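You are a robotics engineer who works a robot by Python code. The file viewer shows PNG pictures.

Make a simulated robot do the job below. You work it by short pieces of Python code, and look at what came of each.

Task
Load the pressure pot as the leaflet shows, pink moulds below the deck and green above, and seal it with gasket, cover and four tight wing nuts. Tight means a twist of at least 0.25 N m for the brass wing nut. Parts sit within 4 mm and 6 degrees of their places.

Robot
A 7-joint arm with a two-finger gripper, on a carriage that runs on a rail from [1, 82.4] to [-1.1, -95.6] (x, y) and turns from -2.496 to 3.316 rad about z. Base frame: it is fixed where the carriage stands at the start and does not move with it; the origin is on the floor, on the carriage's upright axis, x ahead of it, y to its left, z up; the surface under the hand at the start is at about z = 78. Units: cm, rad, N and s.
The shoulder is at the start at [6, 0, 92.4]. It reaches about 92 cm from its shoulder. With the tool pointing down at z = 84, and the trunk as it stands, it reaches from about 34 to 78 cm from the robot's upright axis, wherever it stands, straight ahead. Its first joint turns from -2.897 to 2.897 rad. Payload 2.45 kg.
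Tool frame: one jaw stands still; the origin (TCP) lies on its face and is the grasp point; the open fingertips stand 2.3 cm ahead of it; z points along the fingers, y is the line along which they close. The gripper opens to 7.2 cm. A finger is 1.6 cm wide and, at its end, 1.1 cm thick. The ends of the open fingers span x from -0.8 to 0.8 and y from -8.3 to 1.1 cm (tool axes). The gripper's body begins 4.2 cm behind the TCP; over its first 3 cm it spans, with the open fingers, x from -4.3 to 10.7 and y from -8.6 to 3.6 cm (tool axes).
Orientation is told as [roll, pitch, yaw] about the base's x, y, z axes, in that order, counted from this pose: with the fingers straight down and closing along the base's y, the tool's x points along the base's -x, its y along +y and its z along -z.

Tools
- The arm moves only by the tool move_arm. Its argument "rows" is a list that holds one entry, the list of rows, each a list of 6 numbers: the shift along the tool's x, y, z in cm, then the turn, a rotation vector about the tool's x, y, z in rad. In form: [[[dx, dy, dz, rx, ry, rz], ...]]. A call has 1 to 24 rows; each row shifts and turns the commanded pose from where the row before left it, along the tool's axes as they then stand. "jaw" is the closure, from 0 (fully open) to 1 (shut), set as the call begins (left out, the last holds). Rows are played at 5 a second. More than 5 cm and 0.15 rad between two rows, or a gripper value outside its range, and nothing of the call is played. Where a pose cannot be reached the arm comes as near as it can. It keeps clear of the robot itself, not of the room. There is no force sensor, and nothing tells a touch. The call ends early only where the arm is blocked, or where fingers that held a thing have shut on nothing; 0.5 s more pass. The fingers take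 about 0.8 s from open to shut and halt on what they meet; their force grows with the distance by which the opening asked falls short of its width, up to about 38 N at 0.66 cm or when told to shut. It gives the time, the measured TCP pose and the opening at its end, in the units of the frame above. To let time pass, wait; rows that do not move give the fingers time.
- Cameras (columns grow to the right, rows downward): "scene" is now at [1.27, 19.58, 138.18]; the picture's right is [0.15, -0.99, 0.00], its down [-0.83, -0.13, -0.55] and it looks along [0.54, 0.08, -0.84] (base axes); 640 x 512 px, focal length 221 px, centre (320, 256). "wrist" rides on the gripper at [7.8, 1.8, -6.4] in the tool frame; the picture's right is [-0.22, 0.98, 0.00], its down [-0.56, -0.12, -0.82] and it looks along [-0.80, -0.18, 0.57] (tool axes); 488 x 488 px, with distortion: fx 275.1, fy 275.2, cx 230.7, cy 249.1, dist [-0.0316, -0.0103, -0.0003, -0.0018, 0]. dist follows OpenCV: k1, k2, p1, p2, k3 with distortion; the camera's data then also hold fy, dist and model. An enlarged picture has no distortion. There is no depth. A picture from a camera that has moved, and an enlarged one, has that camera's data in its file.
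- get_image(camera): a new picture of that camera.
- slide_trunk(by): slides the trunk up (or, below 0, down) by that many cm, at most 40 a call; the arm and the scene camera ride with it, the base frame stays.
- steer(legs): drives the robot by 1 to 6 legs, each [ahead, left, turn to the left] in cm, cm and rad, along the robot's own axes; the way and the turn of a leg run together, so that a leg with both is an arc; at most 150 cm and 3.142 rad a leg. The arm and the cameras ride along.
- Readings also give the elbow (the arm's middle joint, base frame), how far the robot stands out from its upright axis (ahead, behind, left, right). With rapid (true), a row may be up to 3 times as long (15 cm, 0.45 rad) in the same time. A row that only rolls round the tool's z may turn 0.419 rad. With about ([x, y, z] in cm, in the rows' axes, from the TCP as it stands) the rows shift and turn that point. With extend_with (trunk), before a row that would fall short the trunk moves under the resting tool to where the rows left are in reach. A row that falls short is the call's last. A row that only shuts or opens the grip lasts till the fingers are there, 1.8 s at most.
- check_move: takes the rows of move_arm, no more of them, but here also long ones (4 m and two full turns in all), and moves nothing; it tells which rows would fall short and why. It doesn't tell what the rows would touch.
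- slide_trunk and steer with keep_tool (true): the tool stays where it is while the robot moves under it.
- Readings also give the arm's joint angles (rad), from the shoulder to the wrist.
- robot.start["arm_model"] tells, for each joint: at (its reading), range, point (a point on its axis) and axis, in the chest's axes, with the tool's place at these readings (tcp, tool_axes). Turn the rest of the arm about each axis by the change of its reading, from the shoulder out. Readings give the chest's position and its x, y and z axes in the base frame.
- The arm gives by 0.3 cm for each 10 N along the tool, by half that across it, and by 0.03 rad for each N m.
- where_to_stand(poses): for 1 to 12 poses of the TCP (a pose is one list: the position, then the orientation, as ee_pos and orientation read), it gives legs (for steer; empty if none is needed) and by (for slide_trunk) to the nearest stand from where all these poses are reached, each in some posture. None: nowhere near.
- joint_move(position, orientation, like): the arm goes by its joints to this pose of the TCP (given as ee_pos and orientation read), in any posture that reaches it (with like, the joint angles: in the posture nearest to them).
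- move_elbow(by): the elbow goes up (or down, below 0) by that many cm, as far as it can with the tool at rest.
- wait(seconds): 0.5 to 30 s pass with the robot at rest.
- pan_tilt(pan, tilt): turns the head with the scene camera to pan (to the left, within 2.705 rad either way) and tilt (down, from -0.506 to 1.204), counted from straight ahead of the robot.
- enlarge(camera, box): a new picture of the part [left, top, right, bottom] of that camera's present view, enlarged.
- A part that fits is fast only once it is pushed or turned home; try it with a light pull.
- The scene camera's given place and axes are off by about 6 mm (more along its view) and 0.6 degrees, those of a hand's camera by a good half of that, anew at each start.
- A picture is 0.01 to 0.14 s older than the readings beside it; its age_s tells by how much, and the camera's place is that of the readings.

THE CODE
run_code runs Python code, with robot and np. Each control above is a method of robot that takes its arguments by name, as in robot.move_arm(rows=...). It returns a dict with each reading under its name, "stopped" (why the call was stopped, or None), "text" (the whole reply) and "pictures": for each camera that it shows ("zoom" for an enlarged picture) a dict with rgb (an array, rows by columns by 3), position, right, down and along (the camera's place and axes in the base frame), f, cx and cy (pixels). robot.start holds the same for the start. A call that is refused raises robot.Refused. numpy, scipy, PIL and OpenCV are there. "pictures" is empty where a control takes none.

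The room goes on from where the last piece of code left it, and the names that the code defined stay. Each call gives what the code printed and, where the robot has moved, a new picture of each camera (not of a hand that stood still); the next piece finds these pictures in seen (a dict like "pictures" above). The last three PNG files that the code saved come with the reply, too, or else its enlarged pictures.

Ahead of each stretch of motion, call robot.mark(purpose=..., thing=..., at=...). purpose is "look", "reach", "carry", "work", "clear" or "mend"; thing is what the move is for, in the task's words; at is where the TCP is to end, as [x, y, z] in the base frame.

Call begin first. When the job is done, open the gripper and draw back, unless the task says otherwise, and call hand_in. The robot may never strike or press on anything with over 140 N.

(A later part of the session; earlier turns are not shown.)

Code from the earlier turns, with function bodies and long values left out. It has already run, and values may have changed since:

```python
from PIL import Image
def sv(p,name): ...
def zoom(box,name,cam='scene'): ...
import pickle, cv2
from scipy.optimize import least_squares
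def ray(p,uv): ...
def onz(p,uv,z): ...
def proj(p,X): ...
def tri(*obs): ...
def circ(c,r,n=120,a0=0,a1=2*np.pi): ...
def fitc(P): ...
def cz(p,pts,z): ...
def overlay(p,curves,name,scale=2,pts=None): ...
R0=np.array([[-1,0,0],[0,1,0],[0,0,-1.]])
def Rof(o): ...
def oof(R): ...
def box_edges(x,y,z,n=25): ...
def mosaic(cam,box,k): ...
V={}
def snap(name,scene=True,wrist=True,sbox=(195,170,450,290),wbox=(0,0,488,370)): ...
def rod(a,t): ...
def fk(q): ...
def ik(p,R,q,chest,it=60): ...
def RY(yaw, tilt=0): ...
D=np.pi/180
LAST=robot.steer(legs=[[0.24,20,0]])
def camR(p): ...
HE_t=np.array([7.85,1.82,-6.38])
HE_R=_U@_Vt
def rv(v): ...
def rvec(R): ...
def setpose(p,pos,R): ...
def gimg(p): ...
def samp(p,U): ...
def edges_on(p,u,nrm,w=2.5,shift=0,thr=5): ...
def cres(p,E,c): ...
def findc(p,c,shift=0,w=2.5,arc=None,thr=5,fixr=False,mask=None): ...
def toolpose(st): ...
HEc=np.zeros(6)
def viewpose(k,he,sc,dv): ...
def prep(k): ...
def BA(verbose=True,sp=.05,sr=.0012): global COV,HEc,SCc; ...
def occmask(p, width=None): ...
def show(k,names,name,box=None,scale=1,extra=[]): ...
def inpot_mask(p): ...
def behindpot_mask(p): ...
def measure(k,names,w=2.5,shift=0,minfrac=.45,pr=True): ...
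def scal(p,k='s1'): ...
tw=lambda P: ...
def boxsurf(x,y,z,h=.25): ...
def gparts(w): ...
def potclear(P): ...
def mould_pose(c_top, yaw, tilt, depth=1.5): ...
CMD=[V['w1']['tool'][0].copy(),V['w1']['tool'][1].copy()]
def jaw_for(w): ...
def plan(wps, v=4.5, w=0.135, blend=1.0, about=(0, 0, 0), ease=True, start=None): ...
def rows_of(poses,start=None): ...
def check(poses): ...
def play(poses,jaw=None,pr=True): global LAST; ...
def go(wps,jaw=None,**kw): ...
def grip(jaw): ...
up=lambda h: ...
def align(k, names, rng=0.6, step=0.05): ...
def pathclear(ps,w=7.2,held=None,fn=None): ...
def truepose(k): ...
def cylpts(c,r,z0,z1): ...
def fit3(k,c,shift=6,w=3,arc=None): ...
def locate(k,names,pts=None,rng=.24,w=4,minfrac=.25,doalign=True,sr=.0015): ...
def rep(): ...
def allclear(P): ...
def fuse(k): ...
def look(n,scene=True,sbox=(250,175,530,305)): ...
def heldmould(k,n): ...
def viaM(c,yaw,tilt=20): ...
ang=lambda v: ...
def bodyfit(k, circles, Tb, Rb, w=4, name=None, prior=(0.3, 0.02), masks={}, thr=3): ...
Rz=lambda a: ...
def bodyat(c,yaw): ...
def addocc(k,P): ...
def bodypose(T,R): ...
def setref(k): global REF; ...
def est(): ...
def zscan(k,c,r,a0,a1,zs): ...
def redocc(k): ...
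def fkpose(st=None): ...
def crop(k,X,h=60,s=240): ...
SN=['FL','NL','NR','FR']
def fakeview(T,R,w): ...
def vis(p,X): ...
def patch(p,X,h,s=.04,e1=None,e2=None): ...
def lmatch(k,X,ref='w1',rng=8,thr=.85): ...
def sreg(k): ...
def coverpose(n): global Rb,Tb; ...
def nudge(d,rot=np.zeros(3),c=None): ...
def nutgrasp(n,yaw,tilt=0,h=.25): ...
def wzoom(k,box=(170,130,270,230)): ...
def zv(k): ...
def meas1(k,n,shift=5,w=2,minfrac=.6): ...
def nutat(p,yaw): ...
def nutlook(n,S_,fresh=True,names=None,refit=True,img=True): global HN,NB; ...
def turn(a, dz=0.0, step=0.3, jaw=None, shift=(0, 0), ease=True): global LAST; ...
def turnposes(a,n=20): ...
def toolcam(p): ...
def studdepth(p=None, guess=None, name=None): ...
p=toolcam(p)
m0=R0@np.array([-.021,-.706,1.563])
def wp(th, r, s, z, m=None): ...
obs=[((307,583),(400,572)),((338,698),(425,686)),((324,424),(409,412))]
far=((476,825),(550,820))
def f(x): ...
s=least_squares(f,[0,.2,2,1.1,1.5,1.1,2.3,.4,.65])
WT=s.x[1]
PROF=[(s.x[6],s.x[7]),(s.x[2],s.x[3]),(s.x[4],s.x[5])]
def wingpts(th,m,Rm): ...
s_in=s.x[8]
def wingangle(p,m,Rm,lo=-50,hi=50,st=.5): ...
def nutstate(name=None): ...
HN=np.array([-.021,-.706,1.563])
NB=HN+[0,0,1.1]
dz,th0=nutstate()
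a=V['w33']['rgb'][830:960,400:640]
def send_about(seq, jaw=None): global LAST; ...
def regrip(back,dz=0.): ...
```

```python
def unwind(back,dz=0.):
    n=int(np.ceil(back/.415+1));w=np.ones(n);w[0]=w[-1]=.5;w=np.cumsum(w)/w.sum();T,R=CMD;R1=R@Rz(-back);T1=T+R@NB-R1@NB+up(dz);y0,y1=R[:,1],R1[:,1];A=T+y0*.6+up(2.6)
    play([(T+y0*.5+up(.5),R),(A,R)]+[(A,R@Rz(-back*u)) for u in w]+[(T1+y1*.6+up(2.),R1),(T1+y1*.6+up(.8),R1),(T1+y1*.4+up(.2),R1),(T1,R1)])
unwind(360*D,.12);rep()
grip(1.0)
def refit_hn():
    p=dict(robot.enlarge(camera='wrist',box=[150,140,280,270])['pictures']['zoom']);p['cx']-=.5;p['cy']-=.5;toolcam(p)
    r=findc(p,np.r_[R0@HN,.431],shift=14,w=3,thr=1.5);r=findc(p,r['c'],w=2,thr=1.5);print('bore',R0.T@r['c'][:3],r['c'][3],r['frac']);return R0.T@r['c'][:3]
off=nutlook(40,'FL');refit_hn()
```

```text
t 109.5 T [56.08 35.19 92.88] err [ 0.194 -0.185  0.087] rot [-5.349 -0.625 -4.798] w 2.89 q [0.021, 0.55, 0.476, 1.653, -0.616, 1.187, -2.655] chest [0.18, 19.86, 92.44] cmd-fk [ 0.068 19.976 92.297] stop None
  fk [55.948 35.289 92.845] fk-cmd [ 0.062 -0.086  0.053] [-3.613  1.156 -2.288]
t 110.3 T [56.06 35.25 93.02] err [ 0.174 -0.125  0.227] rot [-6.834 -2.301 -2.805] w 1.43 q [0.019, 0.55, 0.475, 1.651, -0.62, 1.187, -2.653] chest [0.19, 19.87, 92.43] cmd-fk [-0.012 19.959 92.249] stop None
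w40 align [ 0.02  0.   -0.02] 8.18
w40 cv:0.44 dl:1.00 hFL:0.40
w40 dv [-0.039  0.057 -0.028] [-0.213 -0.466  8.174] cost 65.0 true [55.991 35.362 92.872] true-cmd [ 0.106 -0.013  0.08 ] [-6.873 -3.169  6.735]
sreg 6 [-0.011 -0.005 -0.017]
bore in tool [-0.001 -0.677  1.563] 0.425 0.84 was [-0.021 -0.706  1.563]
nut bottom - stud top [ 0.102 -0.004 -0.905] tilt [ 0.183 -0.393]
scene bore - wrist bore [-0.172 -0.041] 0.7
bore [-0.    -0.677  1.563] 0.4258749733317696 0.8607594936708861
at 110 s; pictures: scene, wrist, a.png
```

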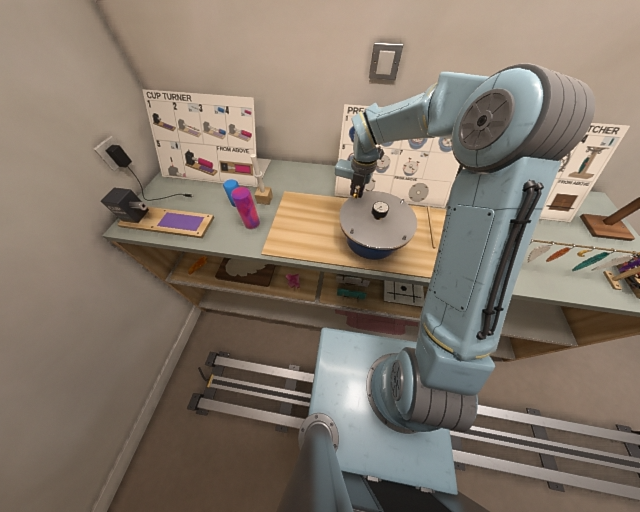

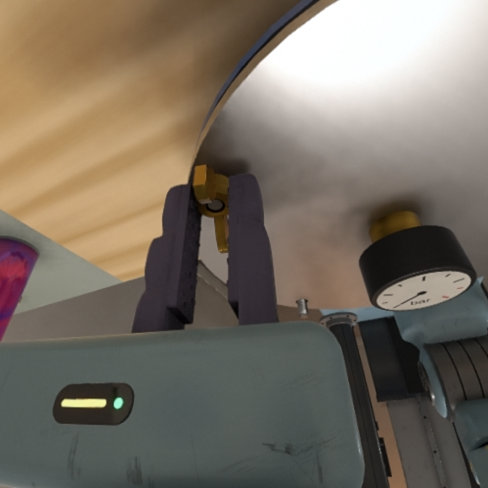

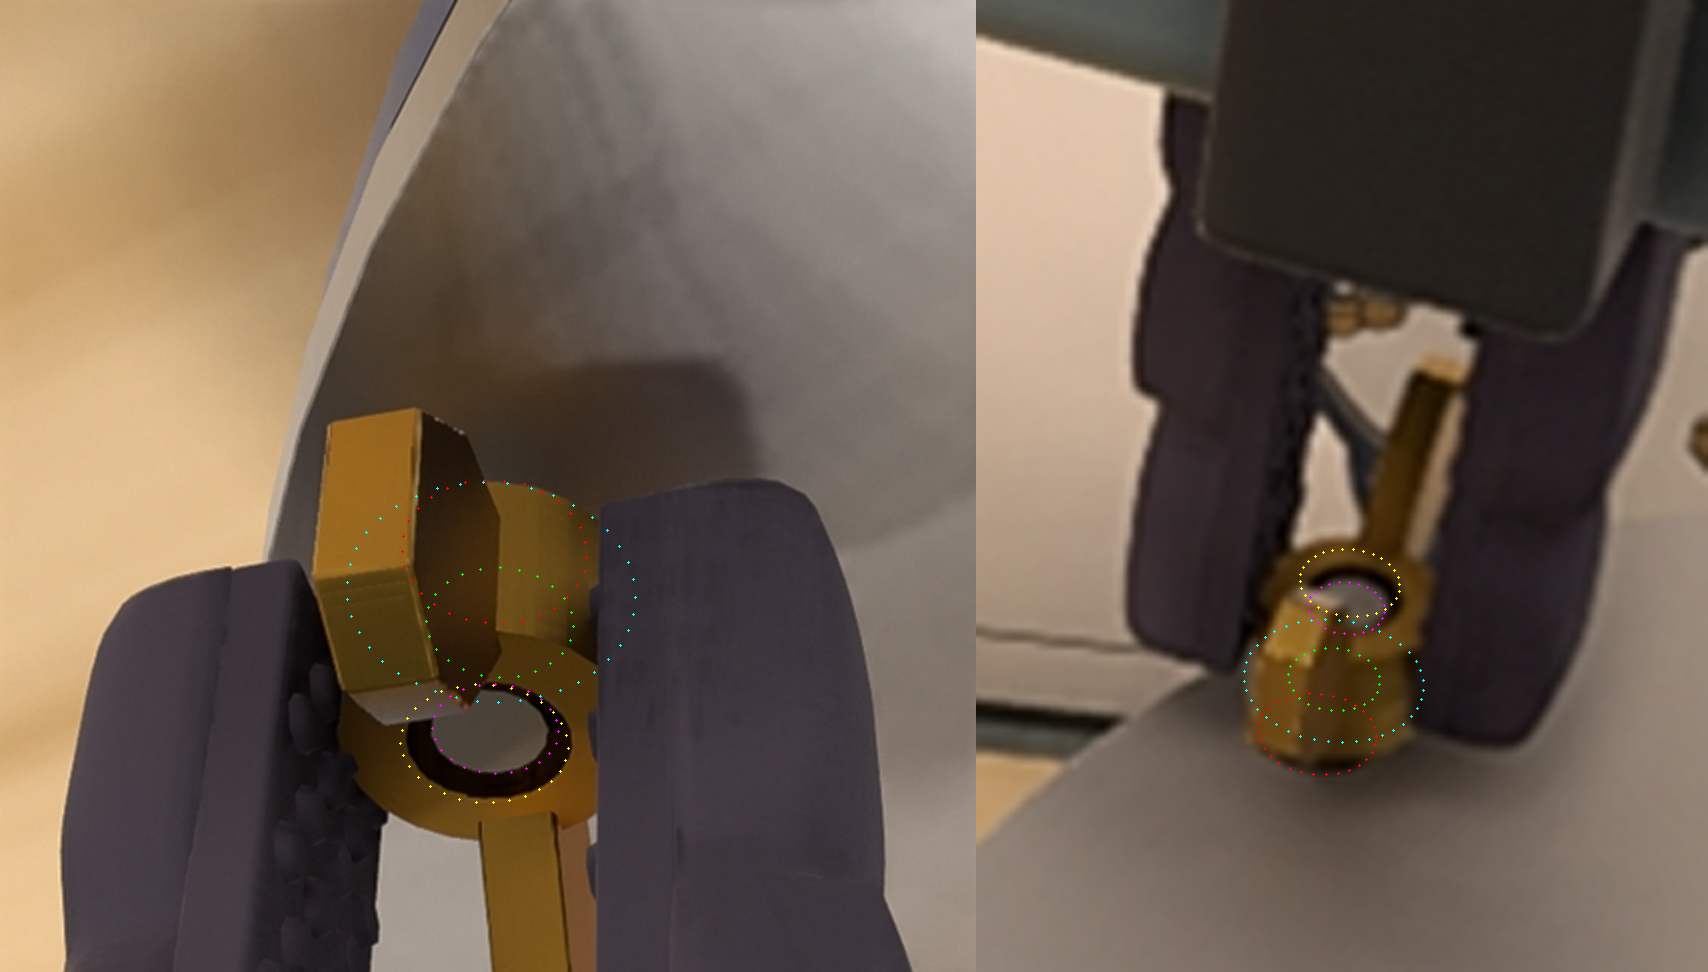

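```python
def update_hn():
    global HN,NB
    p=dict(robot.enlarge(camera='wrist',box=[150,140,280,270])['pictures']['zoom']);p['cx']-=.5;p['cy']-=.5;toolcam(p)
    r=findc(p,np.r_[R0@HN,.431],shift=22,w=3,thr=1.5);r=findc(p,r['c'],w=2,thr=1.5);h=R0.T@r['c'][:3];C=HE_t+HEc[:3]
    s1=(C[1]+.706)/(C[1]-h[1]);s2=.430/r['c'][3];HN=C+(h-C)*(s1+s2)/2;NB=HN+[0,0,1.1];print('HN',HN,round(s1,4),round(s2,4),round(r['frac'],2))
update_hn();dz,th0=nutstate();TOT=360
for i in range(6):
    turn(60*D,-.02,.265,ease=False);TOT+=60;dz,th=nutstate('a.png')
    if abs(th-th0)>3:break
print(TOT)
```

```text
HN [-0.083 -0.703  1.647] 1.0118 1.0091 0.85
bore [-0.084 -0.702  1.647] 0.87 stud above hub -0.09 8.2
   wing 2.0
t 111.7 yaw 104.5 err [ 0.19  -0.173  0.207] rot [-1.68  -1.476 -9.595] w 1.43 q [-0.14, 0.51, 0.251, 1.67, -0.463, 1.148, -1.696] stop None
  fk [55.393 35.734 92.897] fk-cmd [ 0.063 -0.079  0.124] [-2.062 -1.595 -8.28 ]
bore [-0.086 -0.706  1.647] 0.89 stud above hub -0.08 9.2
   wing 2.0
t 113.0 yaw 44.7 err [ 0.149 -0.093  0.107] rot [ 0.698 -3.537 -5.401] w 1.43 q [-0.339, 0.504, -0.014, 1.66, -0.304, 1.14, -0.773] stop None
  fk [55.463 36.502 92.943] fk-cmd [ 0.032 -0.012  0.19 ] [ 0.432 -4.826 -2.48 ]
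bore [-0.085 -0.707  1.647] 0.82 stud above hub -0.05 9.9
   wing 1.5
t 114.1 yaw -15.1 err [0.172 0.004 0.197] rot [-0.52  -1.931 -2.201] w 1.43 q [-0.51, 0.534, -0.264, 1.628, -0.162, 1.171, 0.136] stop None
  fk [56.18  36.753 92.938] fk-cmd [ 0.092 -0.023  0.206] [ 0.663 -2.059 -2.049]
bore [-0.087 -0.705  1.647] 0.89 stud above hub -0.03 10.1
   wing 1.0
t 115.3 yaw -75.3 err [0.066 0.022 0.117] rot [-0.454 -2.19  -5.002] w 1.43 q [-0.674, 0.581, -0.532, 1.614, -0.005, 1.213, 1.019] stop None
  fk [56.706 36.362 92.945] fk-cmd [0.062 0.023 0.232] [ 0.28  -4.157 -2.28 ]
bore [-0.088 -0.702  1.647] 0.85 stud above hub -0.01 7.7
   wing 1.0
t 116.7 yaw -135.4 err [ 0.217 -0.218  0.167] rot [ 3.509 -7.79  -6.817] w 1.43 q [-0.853, 0.665, -0.855, 1.634, 0.195, 1.288, 1.845] stop None
  fk [56.562 35.525 92.787] fk-cmd [ 0.02  -0.113  0.094] [ 3.301 -6.19  -6.9  ]
bore [-0.085 -0.705  1.647] 0.87 stud above hub 0.01 6.5
   wing 1.0
t 118.0 yaw 164.7 err [ 0.154 -0.045  0.127] rot [ 1.488  1.669 -4.794] w 1.43 q [-0.998, 0.803, -1.161, 1.653, 0.361, 1.45, 2.646] stop None
  fk [55.967 35.293 92.745] fk-cmd [ 0.081 -0.082  0.073] [ 0.615  2.994 -2.611]
bore [-0.088 -0.707  1.647] 0.85 stud above hub 0.03 7.6
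   wing 1.0
720
at 118 s; pictures: scene, wrist, a.png
```

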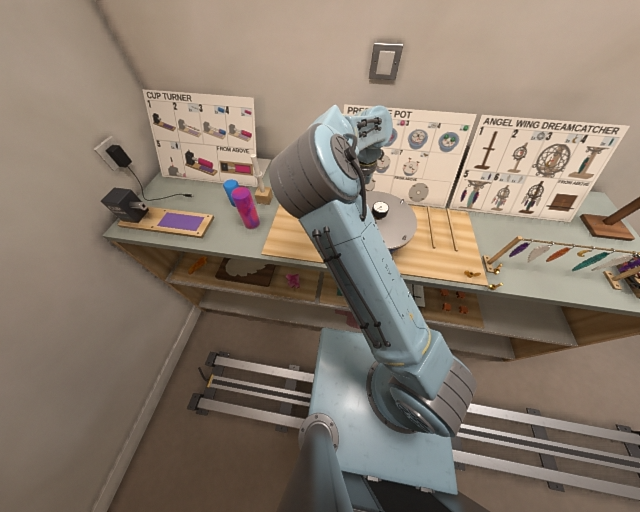

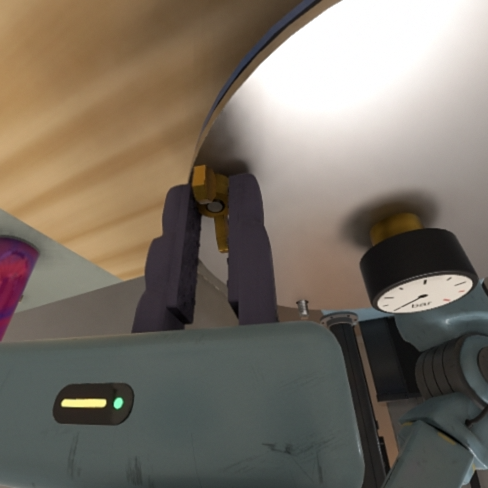

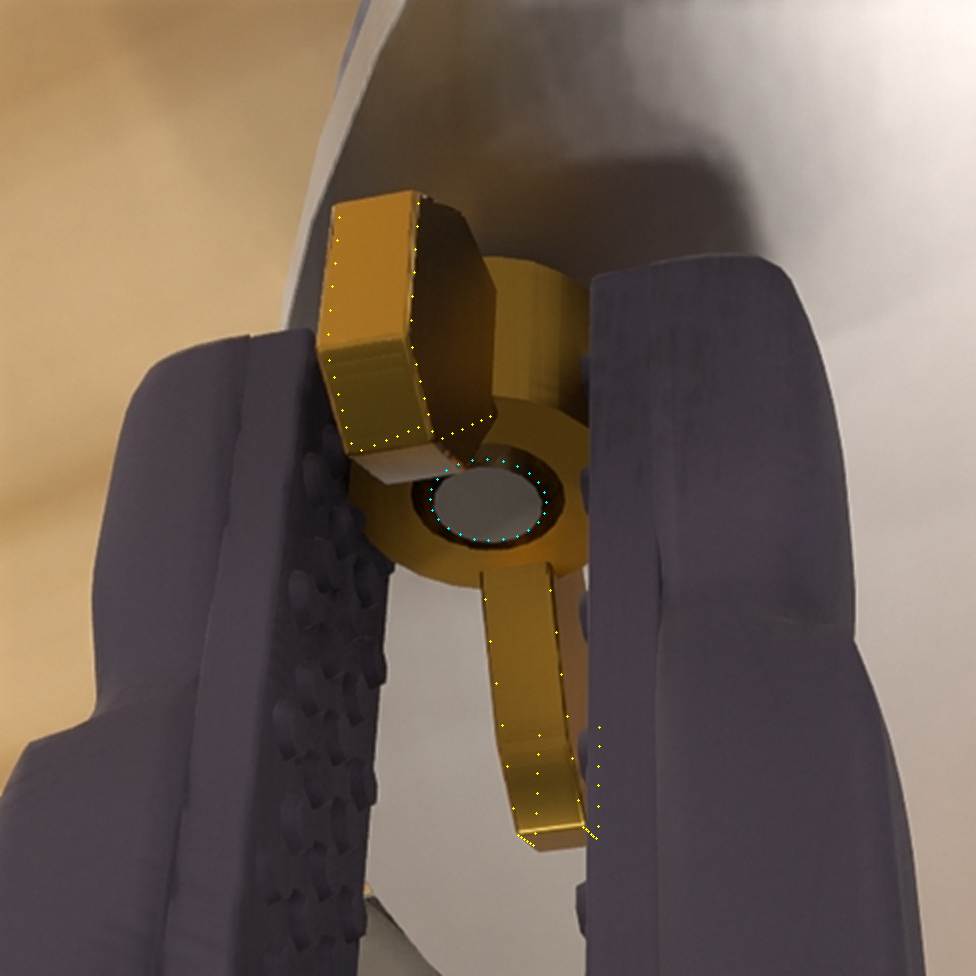

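```python
def stroke(back=360,dz=0.,steps=6,a=60):
    global TOT,th0
    grip(jaw_for(2.9));unwind(back*D,dz);grip(1.0);update_hn();d0,th0=nutstate()
    for i in range(steps):
        turn(a*D,-.125*a/360,.265,ease=False);TOT+=a;d0,th=nutstate('a.png')
        if abs(th-th0)>3:break
    print(TOT)
stroke()
```

```text
t 118.6 T [56.08 35.02 92.66] err [ 0.194 -0.355 -0.013] rot [ 0.261  0.965 -4.793] w 2.91 q [-0.998, 0.805, -1.162, 1.656, 0.365, 1.447, 2.646] chest [0.18, 19.88, 92.45] cmd-fk [ 0.057 20.034 92.402] stop None
t 123.5 T [55.91 35.19 92.58] err [ 0.024 -0.185 -0.093] rot [-1.672  1.484 -0.792] w 2.91 q [-0.002, 0.543, 0.44, 1.663, -0.586, 1.169, -2.672] chest [0.27, 19.72, 92.33] cmd-fk [ 0.235 19.96  92.415] stop None
t 124.3 T [55.85 35.25 92.75] err [-0.036 -0.125  0.077] rot [-1.672  1.484 -0.792] w 1.43 q [-0.002, 0.543, 0.44, 1.662, -0.586, 1.168, -2.67] chest [0.27, 19.73, 92.33] cmd-fk [ 0.187 19.95  92.387] stop None
HN [ 0.069 -0.708  1.519] 0.9834 0.9852 0.88
bore [ 0.068 -0.708  1.519] 0.88 stud above hub 0.03 7.3
   wing 1.5
t 125.6 yaw 104.6 err [-0.013 -0.115 -0.082] rot [ 3.612  1.988 -7.594] w 1.43 q [-0.19, 0.51, 0.182, 1.67, -0.414, 1.138, -1.731] stop None
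  fk [55.407 35.932 92.633] fk-cmd [-0.026  0.008 -0.019] [ 2.631  1.042 -5.977]
bore [ 0.067 -0.703  1.519] 0.8 stud above hub 0.05 8.7
   wing 1.5
t 126.8 yaw 44.4 err [-0.143 -0.111 -0.031] rot [  2.828  -0.015 -10.396] w 1.43 q [-0.367, 0.515, -0.056, 1.655, -0.274, 1.141, -0.794] stop None
  fk [55.614 36.566 92.541] fk-cmd [-0.069 -0.025 -0.09 ] [ 2.597  2.102 -7.4  ]
bore [ 0.068 -0.702  1.519] 0.65 stud above hub 0.07 9.7
   wing 1.0
t 127.9 yaw -15.4 err [ 0.065 -0.058  0.01 ] rot [-0.441  2.192 -6.2  ] w 1.43 q [-0.559, 0.553, -0.34, 1.623, -0.113, 1.182, 0.091] stop None
  fk [56.302 36.794 92.525] fk-cmd [-0.083  0.086 -0.085] [ 0.635  6.056 -4.271]
bore [ 0.072 -0.708  1.519] 0.75 stud above hub 0.09 8.6
   wing 0.5
t 129.0 yaw -75.4 err [ 0.003 -0.059 -0.119] rot [ 0.912  4.378 -6.999] w 1.43 q [-0.716, 0.609, -0.611, 1.614, 0.051, 1.232, 0.962] stop None
  fk [56.793 36.164 92.433] fk-cmd [-0.045  0.005 -0.157] [ 1.836  5.415 -6.565]
bore [ 0.069 -0.711  1.519] 0.62 stud above hub 0.11 5.7
   wing 0.0
t 130.2 yaw -134.9 err [ 0.062 -0.082 -0.048] rot [1.413 1.416 2.194] w 1.43 q [-0.89, 0.705, -0.934, 1.634, 0.243, 1.325, 1.775] stop None
  fk [56.584 35.391 92.428] fk-cmd [-0.004 -0.102 -0.14 ] [-0.613  0.878 -0.813]
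bore [ 0.071 -0.711  1.519] 0.68 stud above hub 0.13 4.9
   wing -0.5
t 131.4 yaw 164.9 err [-0.006 -0.035  0.032] rot [ 1.485  1.672 -1.794] w 1.43 q [-1.026, 0.855, -1.237, 1.663, 0.41, 1.497, 2.573] stop None
  fk [55.858 35.257 92.366] fk-cmd [-0.027 -0.119 -0.182] [-0.561  2.307  0.636]
bore [ 0.067 -0.708  1.519] 0.65 stud above hub 0.15 5.4
   wing 0.0
1080
at 131 s; pictures: scene, wrist, a.png
```

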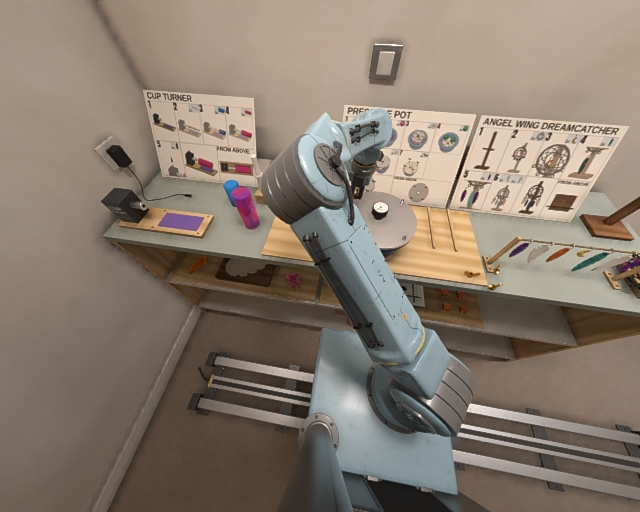

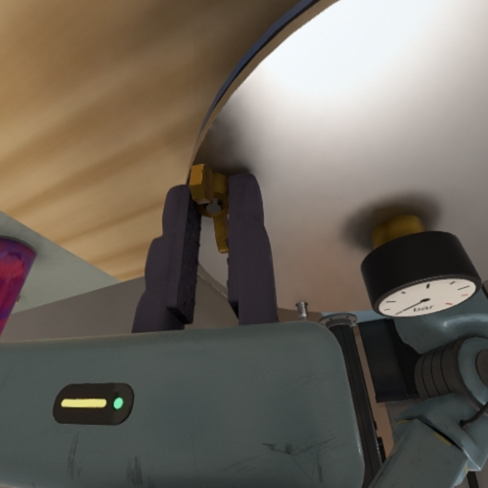

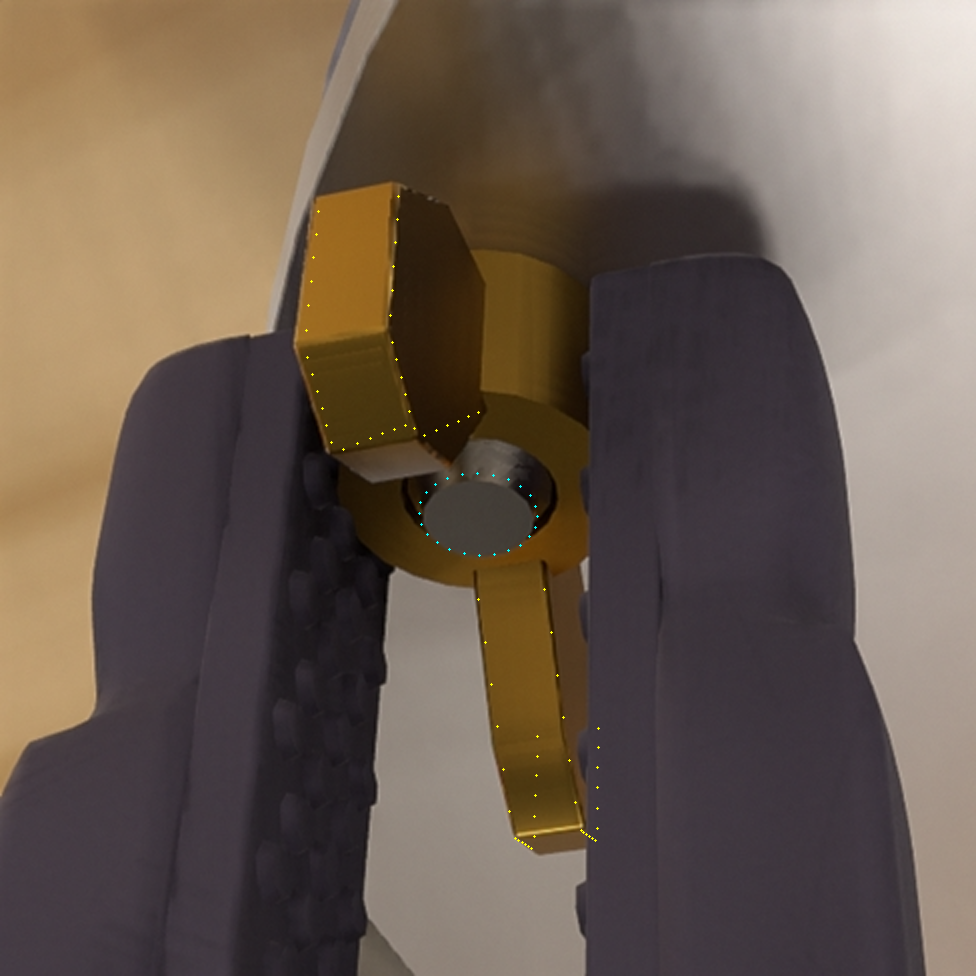

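```python
CMD[0]=CMD[0]+[.03,0,0]
stroke(dz=-.12)
```

```text
t 132.2 T [55.94 35.12 92.57] err [ 0.024 -0.255  0.022] rot [-0.445  2.191 -2.792] w 2.92 q [-1.025, 0.857, -1.237, 1.662, 0.41, 1.497, 2.574] chest [0.24, 19.92, 92.5] cmd-fk [ 0.147 20.038 92.588] stop None
t 137.1 T [55.99 35.24 92.21] err [ 0.074 -0.135 -0.218] rot [-5.348 -0.633 -1.798] w 2.92 q [-0.049, 0.541, 0.372, 1.662, -0.546, 1.155, -2.697] chest [0.07, 19.74, 92.42] cmd-fk [ 0.142 19.939 92.546] stop None
t 137.8 T [55.98 35.19 92.29] err [ 0.064 -0.185 -0.138] rot [-8.245  0.154 -3.801] w 1.43 q [-0.051, 0.541, 0.37, 1.662, -0.548, 1.155, -2.691] chest [0.09, 19.76, 92.42] cmd-fk [ 0.132 19.952 92.56 ] stop None
HN [-0.013 -0.698  1.225] 0.9664 0.9599 0.62
bore [-0.012 -0.697  1.225] 0.59 stud above hub 0.15 5.2
   wing -0.5
t 139.1 yaw 104.7 err [ 0.057 -0.059 -0.097] rot [ 1.421  2.446 -5.594] w 1.43 q [-0.211, 0.511, 0.147, 1.677, -0.391, 1.126, -1.745] stop None
  fk [55.389 35.735 92.279] fk-cmd [-0.024 -0.125 -0.128] [ 1.705  2.158 -8.059]
bore [-0.018 -0.701  1.225] 0.57 stud above hub 0.18 6.8
   wing -0.5
t 140.2 yaw 44.9 err [-0.021 -0.067 -0.186] rot [-0.709 -2.121 -1.399] w 1.43 q [-0.419, 0.52, -0.129, 1.667, -0.229, 1.126, -0.833] stop None
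  fk [55.479 36.501 92.057] fk-cmd [-0.102 -0.036 -0.329] [-1.093  1.557  1.511]
bore [-0.021 -0.701  1.225] 0.58 stud above hub 0.19 7.3
   wing -1.0
t 141.3 yaw -15.1 err [-0.011 -0.07  -0.165] rot [-2.45  -1.413 -1.203] w 1.43 q [-0.588, 0.559, -0.382, 1.637, -0.08, 1.162, 0.072] stop None
  fk [56.234 36.71  92.101] fk-cmd [-0.017 -0.02  -0.264] [-0.437 -0.812 -2.467]
bore [-0.019 -0.701  1.225] 0.52 stud above hub 0.22 7.6
   wing -1.0
t 142.5 yaw -75.2 err [ 0.136  0.024 -0.184] rot [ 0.     0.    -3.003] w 1.43 q [-0.761, 0.628, -0.679, 1.62, 0.094, 1.237, 0.92] stop None
  fk [56.739 36.246 92.207] fk-cmd [-0.015 -0.    -0.137] [-2.262  1.464 -1.088]
bore [-0.017 -0.702  1.225] 0.4 stud above hub 0.24 5.1
   wing -1.5
t 143.7 yaw -135.0 err [ 0.094 -0.169 -0.143] rot [0.707 2.121 0.193] w 1.43 q [-0.922, 0.74, -0.997, 1.637, 0.291, 1.351, 1.723] stop None
  fk [56.587 35.562 92.078] fk-cmd [ 0.001 -0.007 -0.246] [1.121 0.896 0.942]
bore [-0.017 -0.702  1.225] 0.49 stud above hub 0.25 4.3
   wing -1.5
t 144.8 yaw 165.0 err [-0.036 -0.065 -0.153] rot [ 0.19  -3.157  0.208] w 1.43 q [-1.044, 0.901, -1.295, 1.669, 0.452, 1.538, 2.517] stop None
  fk [55.881 35.329 92.009] fk-cmd [-0.035 -0.046 -0.294] [ 1.037 -1.331  0.475]
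bore [-0.014 -0.7    1.225] 0.58 stud above hub 0.28 4.9
   wing -1.0
1440
at 145 s; pictures: scene, wrist, a.png
```

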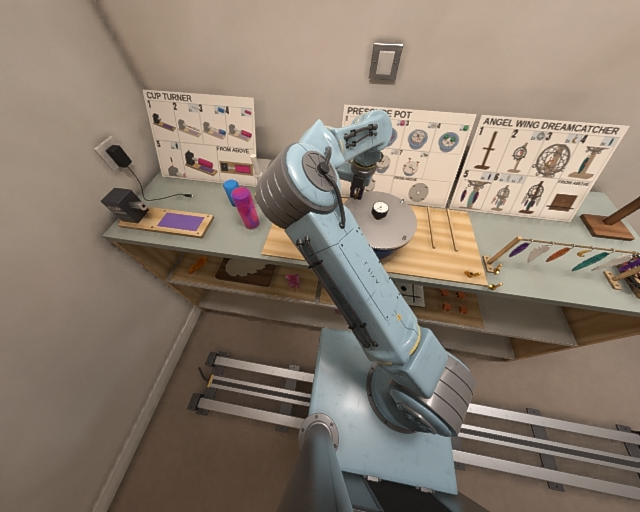

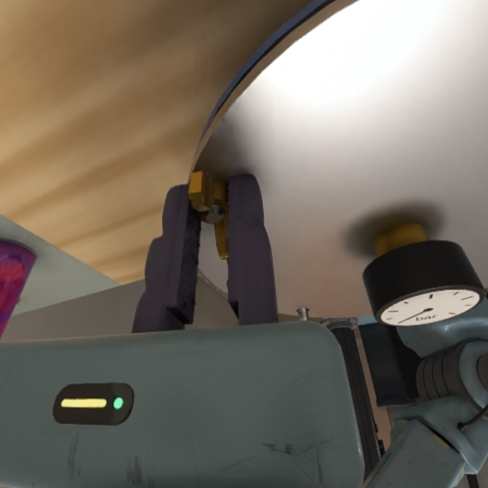

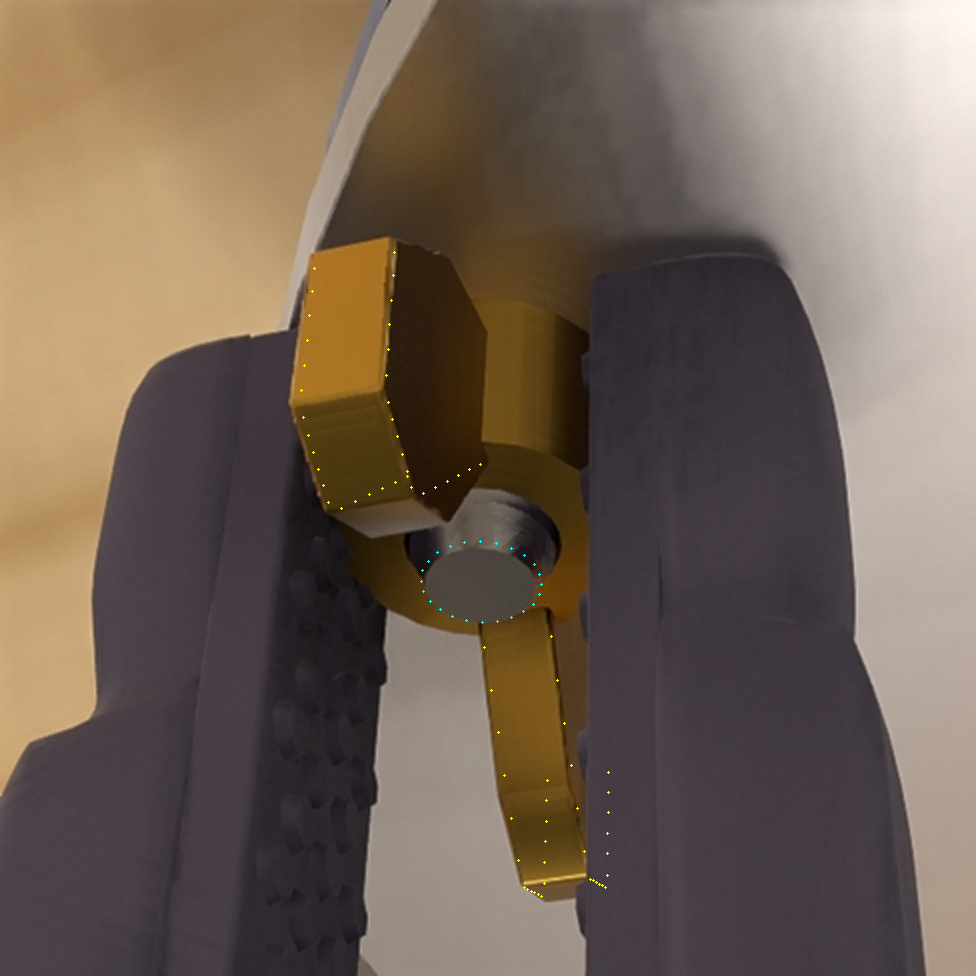

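```python
print(check(turnposes(30*D,6)))
turn(30*D,0,.15,ease=False);TOT+=30;nutstate('a.png')
```

```text
every row is in reach
t 146.0 yaw 134.8 err [-0.03   0.03  -0.173] rot [-2.122 -0.704 -3.195] w 1.37 q [-1.089, 1.063, -1.504, 1.677, 0.525, 1.758, 2.84] stop None
  fk [55.55  35.569 91.993] fk-cmd [-0.05   0.019 -0.309] [-1.534  0.518 -1.67 ]
bore [ 0.106 -0.657  1.225] 0.67 stud above hub 0.28 6.5
   wing 27.0
at 146 s; pictures: scene, wrist, a.png
```

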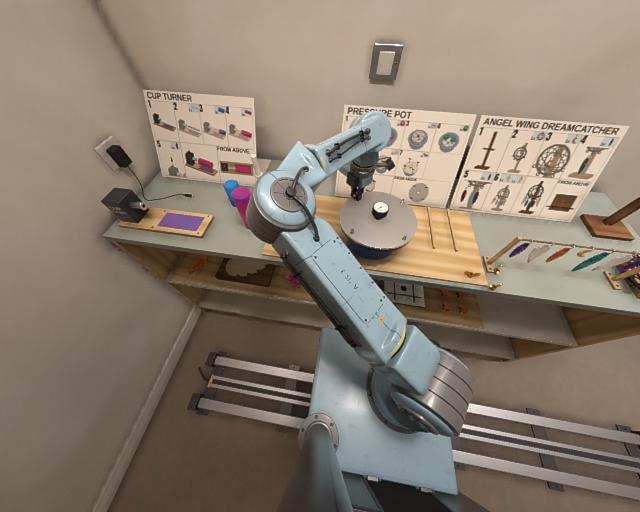

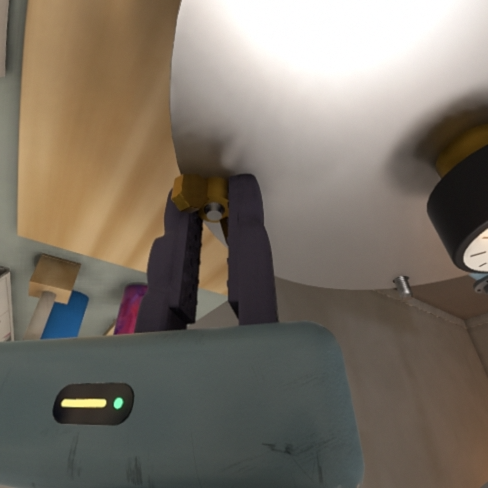

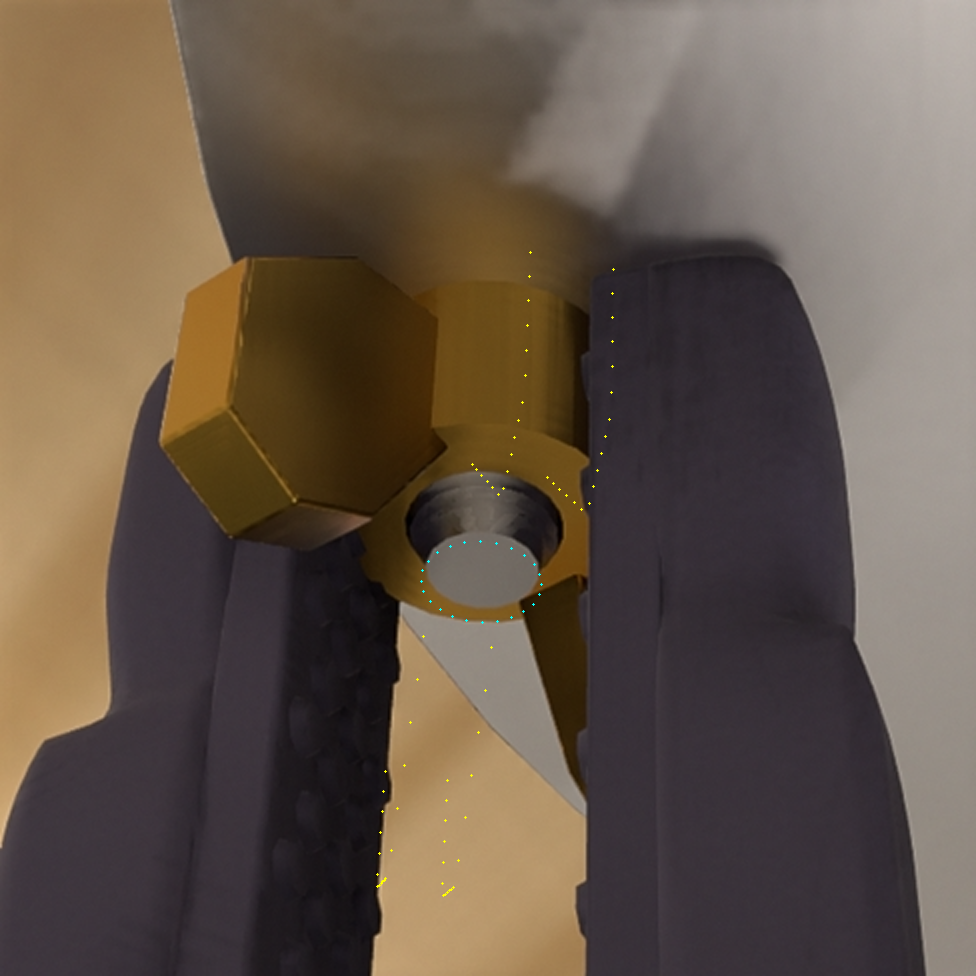

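```python
def tightstate(name='a.png',lo=-48,hi=5):
    p=dict(robot.enlarge(camera='wrist',box=[150,140,280,270])['pictures']['zoom']);Rcam=camR(p);p['cx']-=.5;p['cy']-=.5;toolcam(p)
    r=findc(p,np.r_[R0@HN,.431],shift=22,w=3,thr=1.5,fixr=True);m=r['c'][:3];th=wingangle(p,m,R0,lo,hi)
    l=[rvec(R@CMD[1].T)[2]*1e3 for R in(toolpose(LAST)[1],fkpose()[1],Rcam@HE_R.T)];yaw=oof(CMD[1])[2]/D+np.mean(l)/1e3/D
    print('   bore',R0.T@m,'wing',th,'nut yaw',round((yaw-th)%180,1),'lag mrad',np.round(l,1),round(np.mean(l),1),'width',LAST['width'])
    overlay(p,[wingpts(th*D,m,R0)[0],circ(m,.431,24)],name,2);return th,np.mean(l)
print(LAST['elbow'],check(turnposes(12*D,3)))
tightstate()
turn(6*D,0,.06,ease=False);th,lag=tightstate()
```

```text
[26.19, 49.51, 112.06] every row is in reach
   bore [ 0.107 -0.657  1.225] wing -22.5 nut yaw 157.4 lag mrad [-3.2 -1.7  1.7] -1.0 width 1.37
t 146.6 yaw 129.3 err [-0.01   0.027 -0.183] rot [ 0.631 -0.776  4.525] w 1.37 q [-1.093, 1.127, -1.581, 1.677, 0.539, 1.861, 2.854] stop None
  fk [55.497 35.677 92.127] fk-cmd [-0.052  0.074 -0.176] [2.509 0.111 5.195]
   bore [ 0.095 -0.657  1.225] wing 3.0 nut yaw 126.3 lag mrad [4.5 5.2 5.4] 5.0 width 1.37
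at 147 s; pictures: scene, wrist, a.png
```

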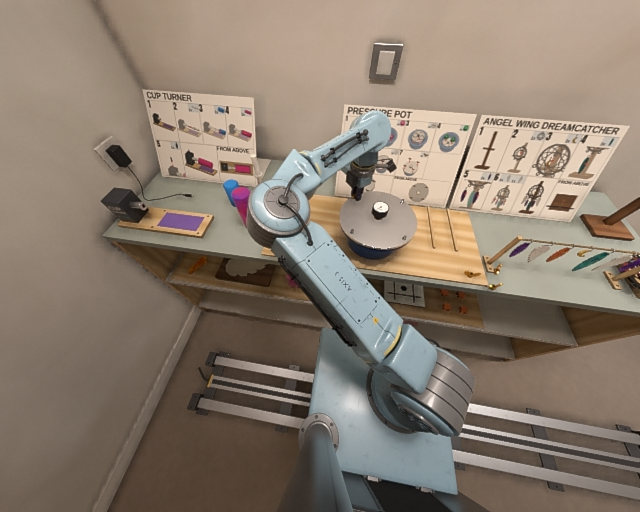

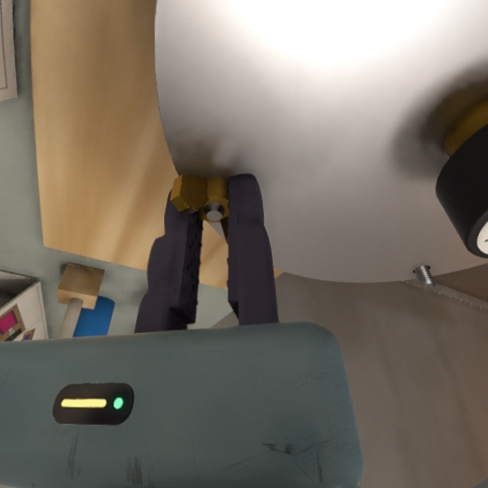

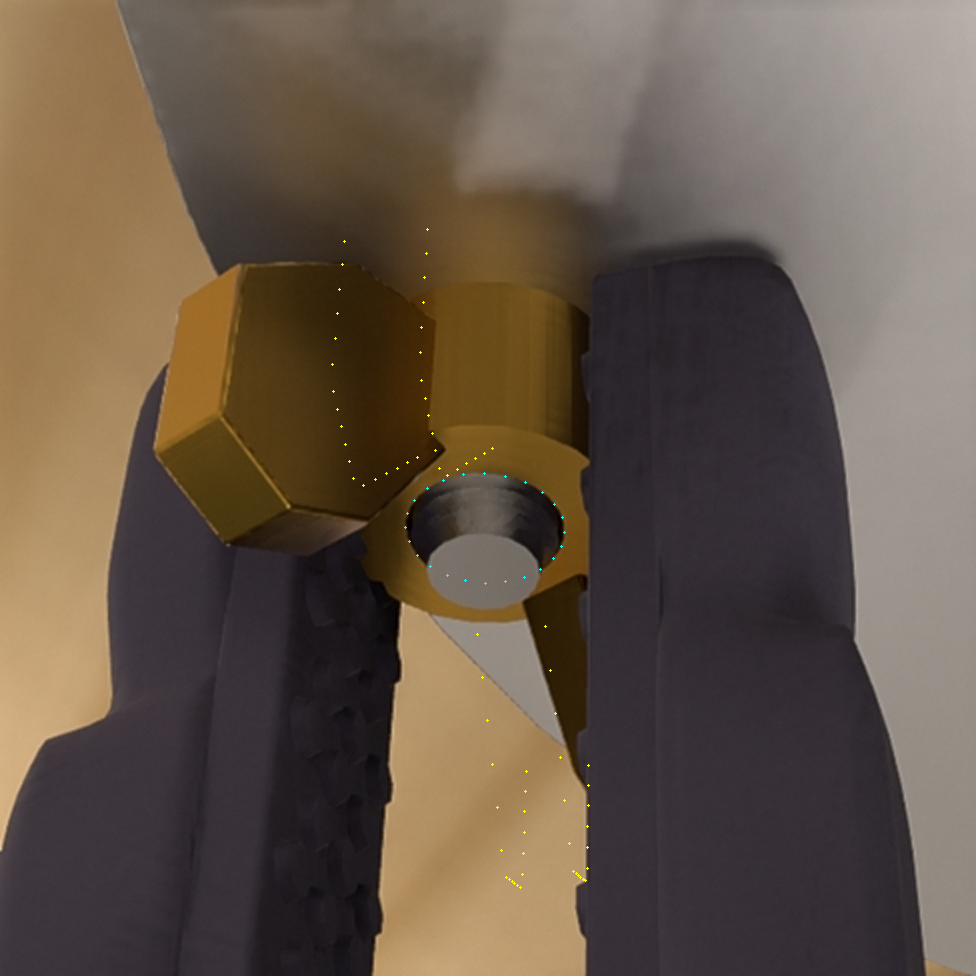

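```python
def wingangle(p,m,Rm,lo=-50,hi=12,st=.5):
    best=[]
    for th in np.arange(lo,hi,st):
        P,Nn=wingpts(th*D,m,Rm);idx=np.r_[0:12,18:30];P,Nn=P[idx],Nn[idx]*1.3;a,b=proj(p,P+Nn),proj(p,P-Nn)
        c=samp(p,proj(p,(P[:12]+P[12:])/2));gold=(c[:,0]>1.5*c[:,2]).mean()
        best.append((np.sqrt(np.linalg.norm(samp(p,a)-samp(p,b),axis=1)).mean()*gold,th))
    return max(best)[1]
tightstate()
for i in range(2):
    turn(5*D,0,.06,ease=False);th,lag=tightstate()
    if lag>=14:break
print(LAST['elbow']);snap('41',wrist=False,sbox=(250,175,530,305));V['s41']['pos0']=V['s1']['pos0'].copy();V['s41']['R0']=V['s1']['R0'].copy();sreg('s41');show('s41',['cv','dl']+['t'+n for n in SN],'b.png',(500,40,1020,520),2)
```

```text
bore [ 0.095 -0.657  1.225] wing -24.0 nut yaw 153.3 lag mrad [4.5 5.2 5.4] 5.0 width 1.37
t 147.4 yaw 124.3 err [ 0.048 -0.181 -0.163] rot [ 1.685 -2.482  5.792] w 1.37 q [-1.091, 1.178, -1.635, 1.679, 0.546, 1.936, 2.878] stop None
  fk [55.49  35.638 92.019] fk-cmd [-0.022 -0.014 -0.283] [1.315 0.013 5.165]
   bore [ 0.091 -0.658  1.225] wing -25.0 nut yaw 149.3 lag mrad [5.8 5.2 6.5] 5.8 width 1.37
t 148.3 yaw 119.5 err [ 0.05  -0.183 -0.163] rot [ 0.978 -1.745  9.058] w 1.37 q [-1.086, 1.241, -1.705, 1.679, 0.543, 2.042, 2.88] stop None
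  fk [55.456 35.695 92.065] fk-cmd [-0.024 -0.008 -0.237] [ 0.461 -0.255  7.524]
   bore [ 0.09  -0.66   1.225] wing -26.0 nut yaw 145.5 lag mrad [9.1 7.5 9.7] 8.8 width 1.37
[27.72, 51.7, 106.21]
sreg 3 [0.001 0.001 0.002]
at 148 s; pictures: scene, wrist, a.png, b.png
```

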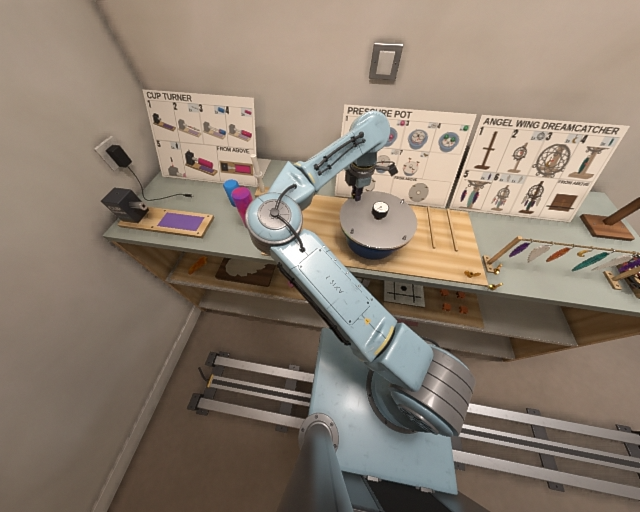

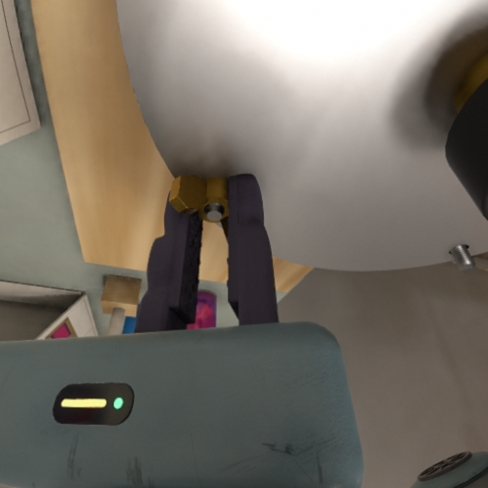

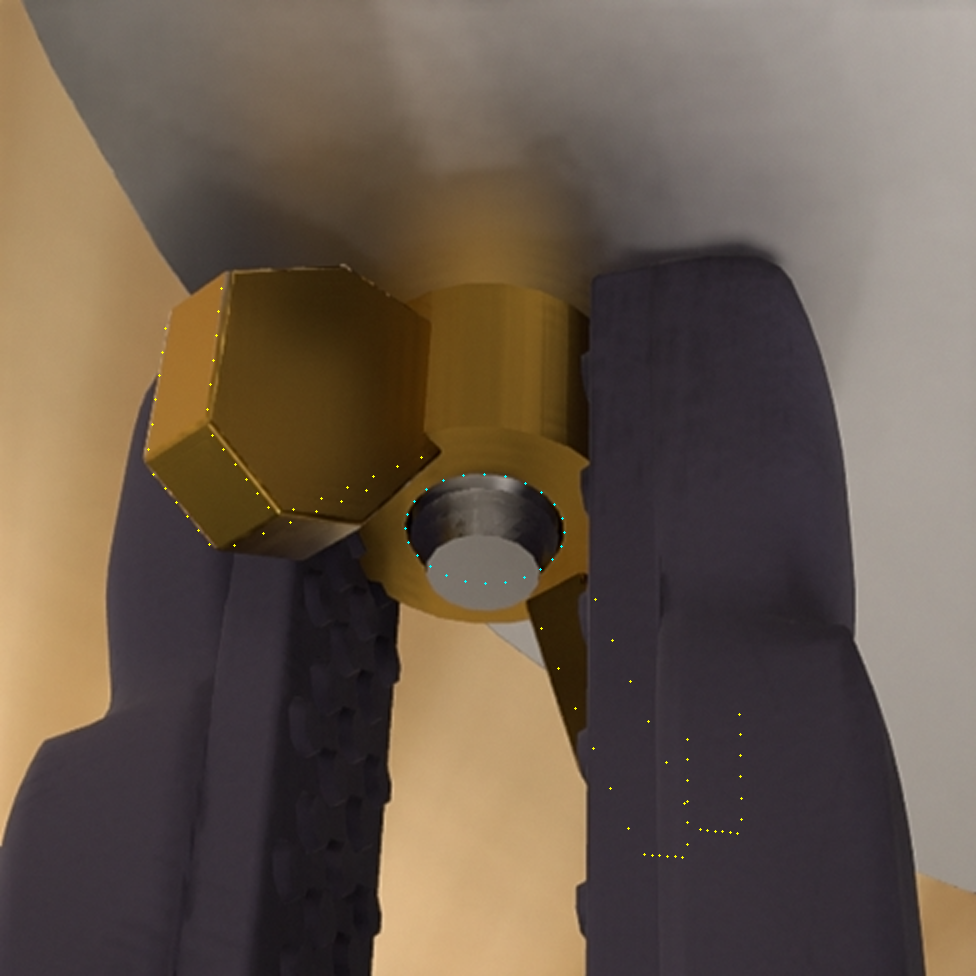

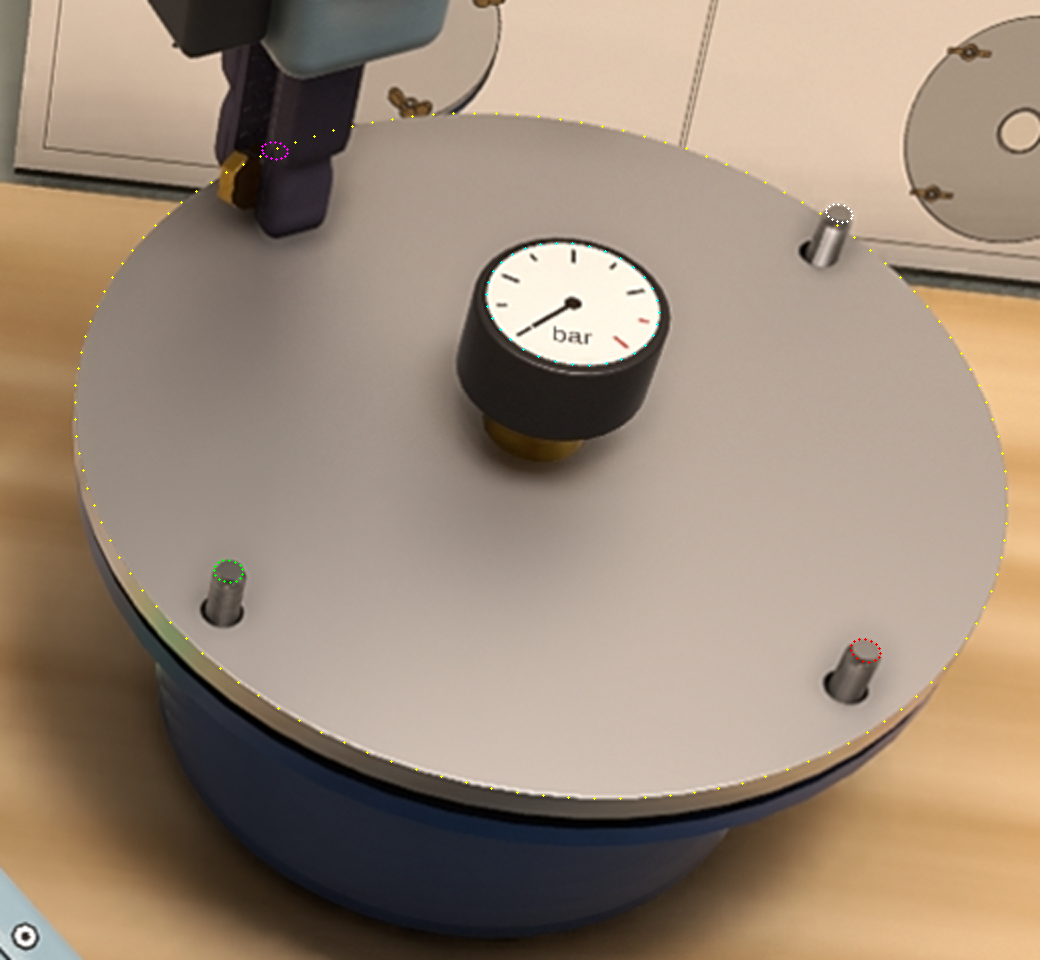

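```python
t=check(turnposes(12*D,3));print(t)
if t.startswith('every'):
    for i in range(2):
        turn(6*D,0,.06,ease=False);th,lag=tightstate();print(LAST['elbow'])
        if lag>=14 or LAST['elbow'][2]<100:break
```

```text
every row is in reach
t 149.0 yaw 113.5 err [-0.036 -0.108 -0.153] rot [2.756 1.184 8.778] w 1.37 q [-1.077, 1.293, -1.763, 1.676, 0.531, 2.142, 2.906] stop None
  fk [55.47  35.808 92.146] fk-cmd [ 0.023  0.04  -0.157] [ 2.705  0.532 11.246]
   bore [ 0.076 -0.662  1.225] wing -27.5 nut yaw 141.1 lag mrad [ 8.8 11.2 10.7] 10.2 width 1.37
[28.08, 52.06, 104.15]
t 149.7 yaw 107.6 err [-0.03  -0.136 -0.153] rot [ 3.224  3.099 10.502] w 1.37 q [-1.065, 1.349, -1.82, 1.679, 0.51, 2.25, 2.923] stop None
  fk [55.385 35.821 91.976] fk-cmd [-0.035 -0.015 -0.327] [ 4.455  4.472 11.938]
   bore [ 0.059 -0.668  1.225] wing -29.5 nut yaw 137.1 lag mrad [10.5 11.9 11.4] 11.3 width 1.37
[28.65, 52.28, 102.37]
at 150 s; pictures: scene, wrist, a.png
```

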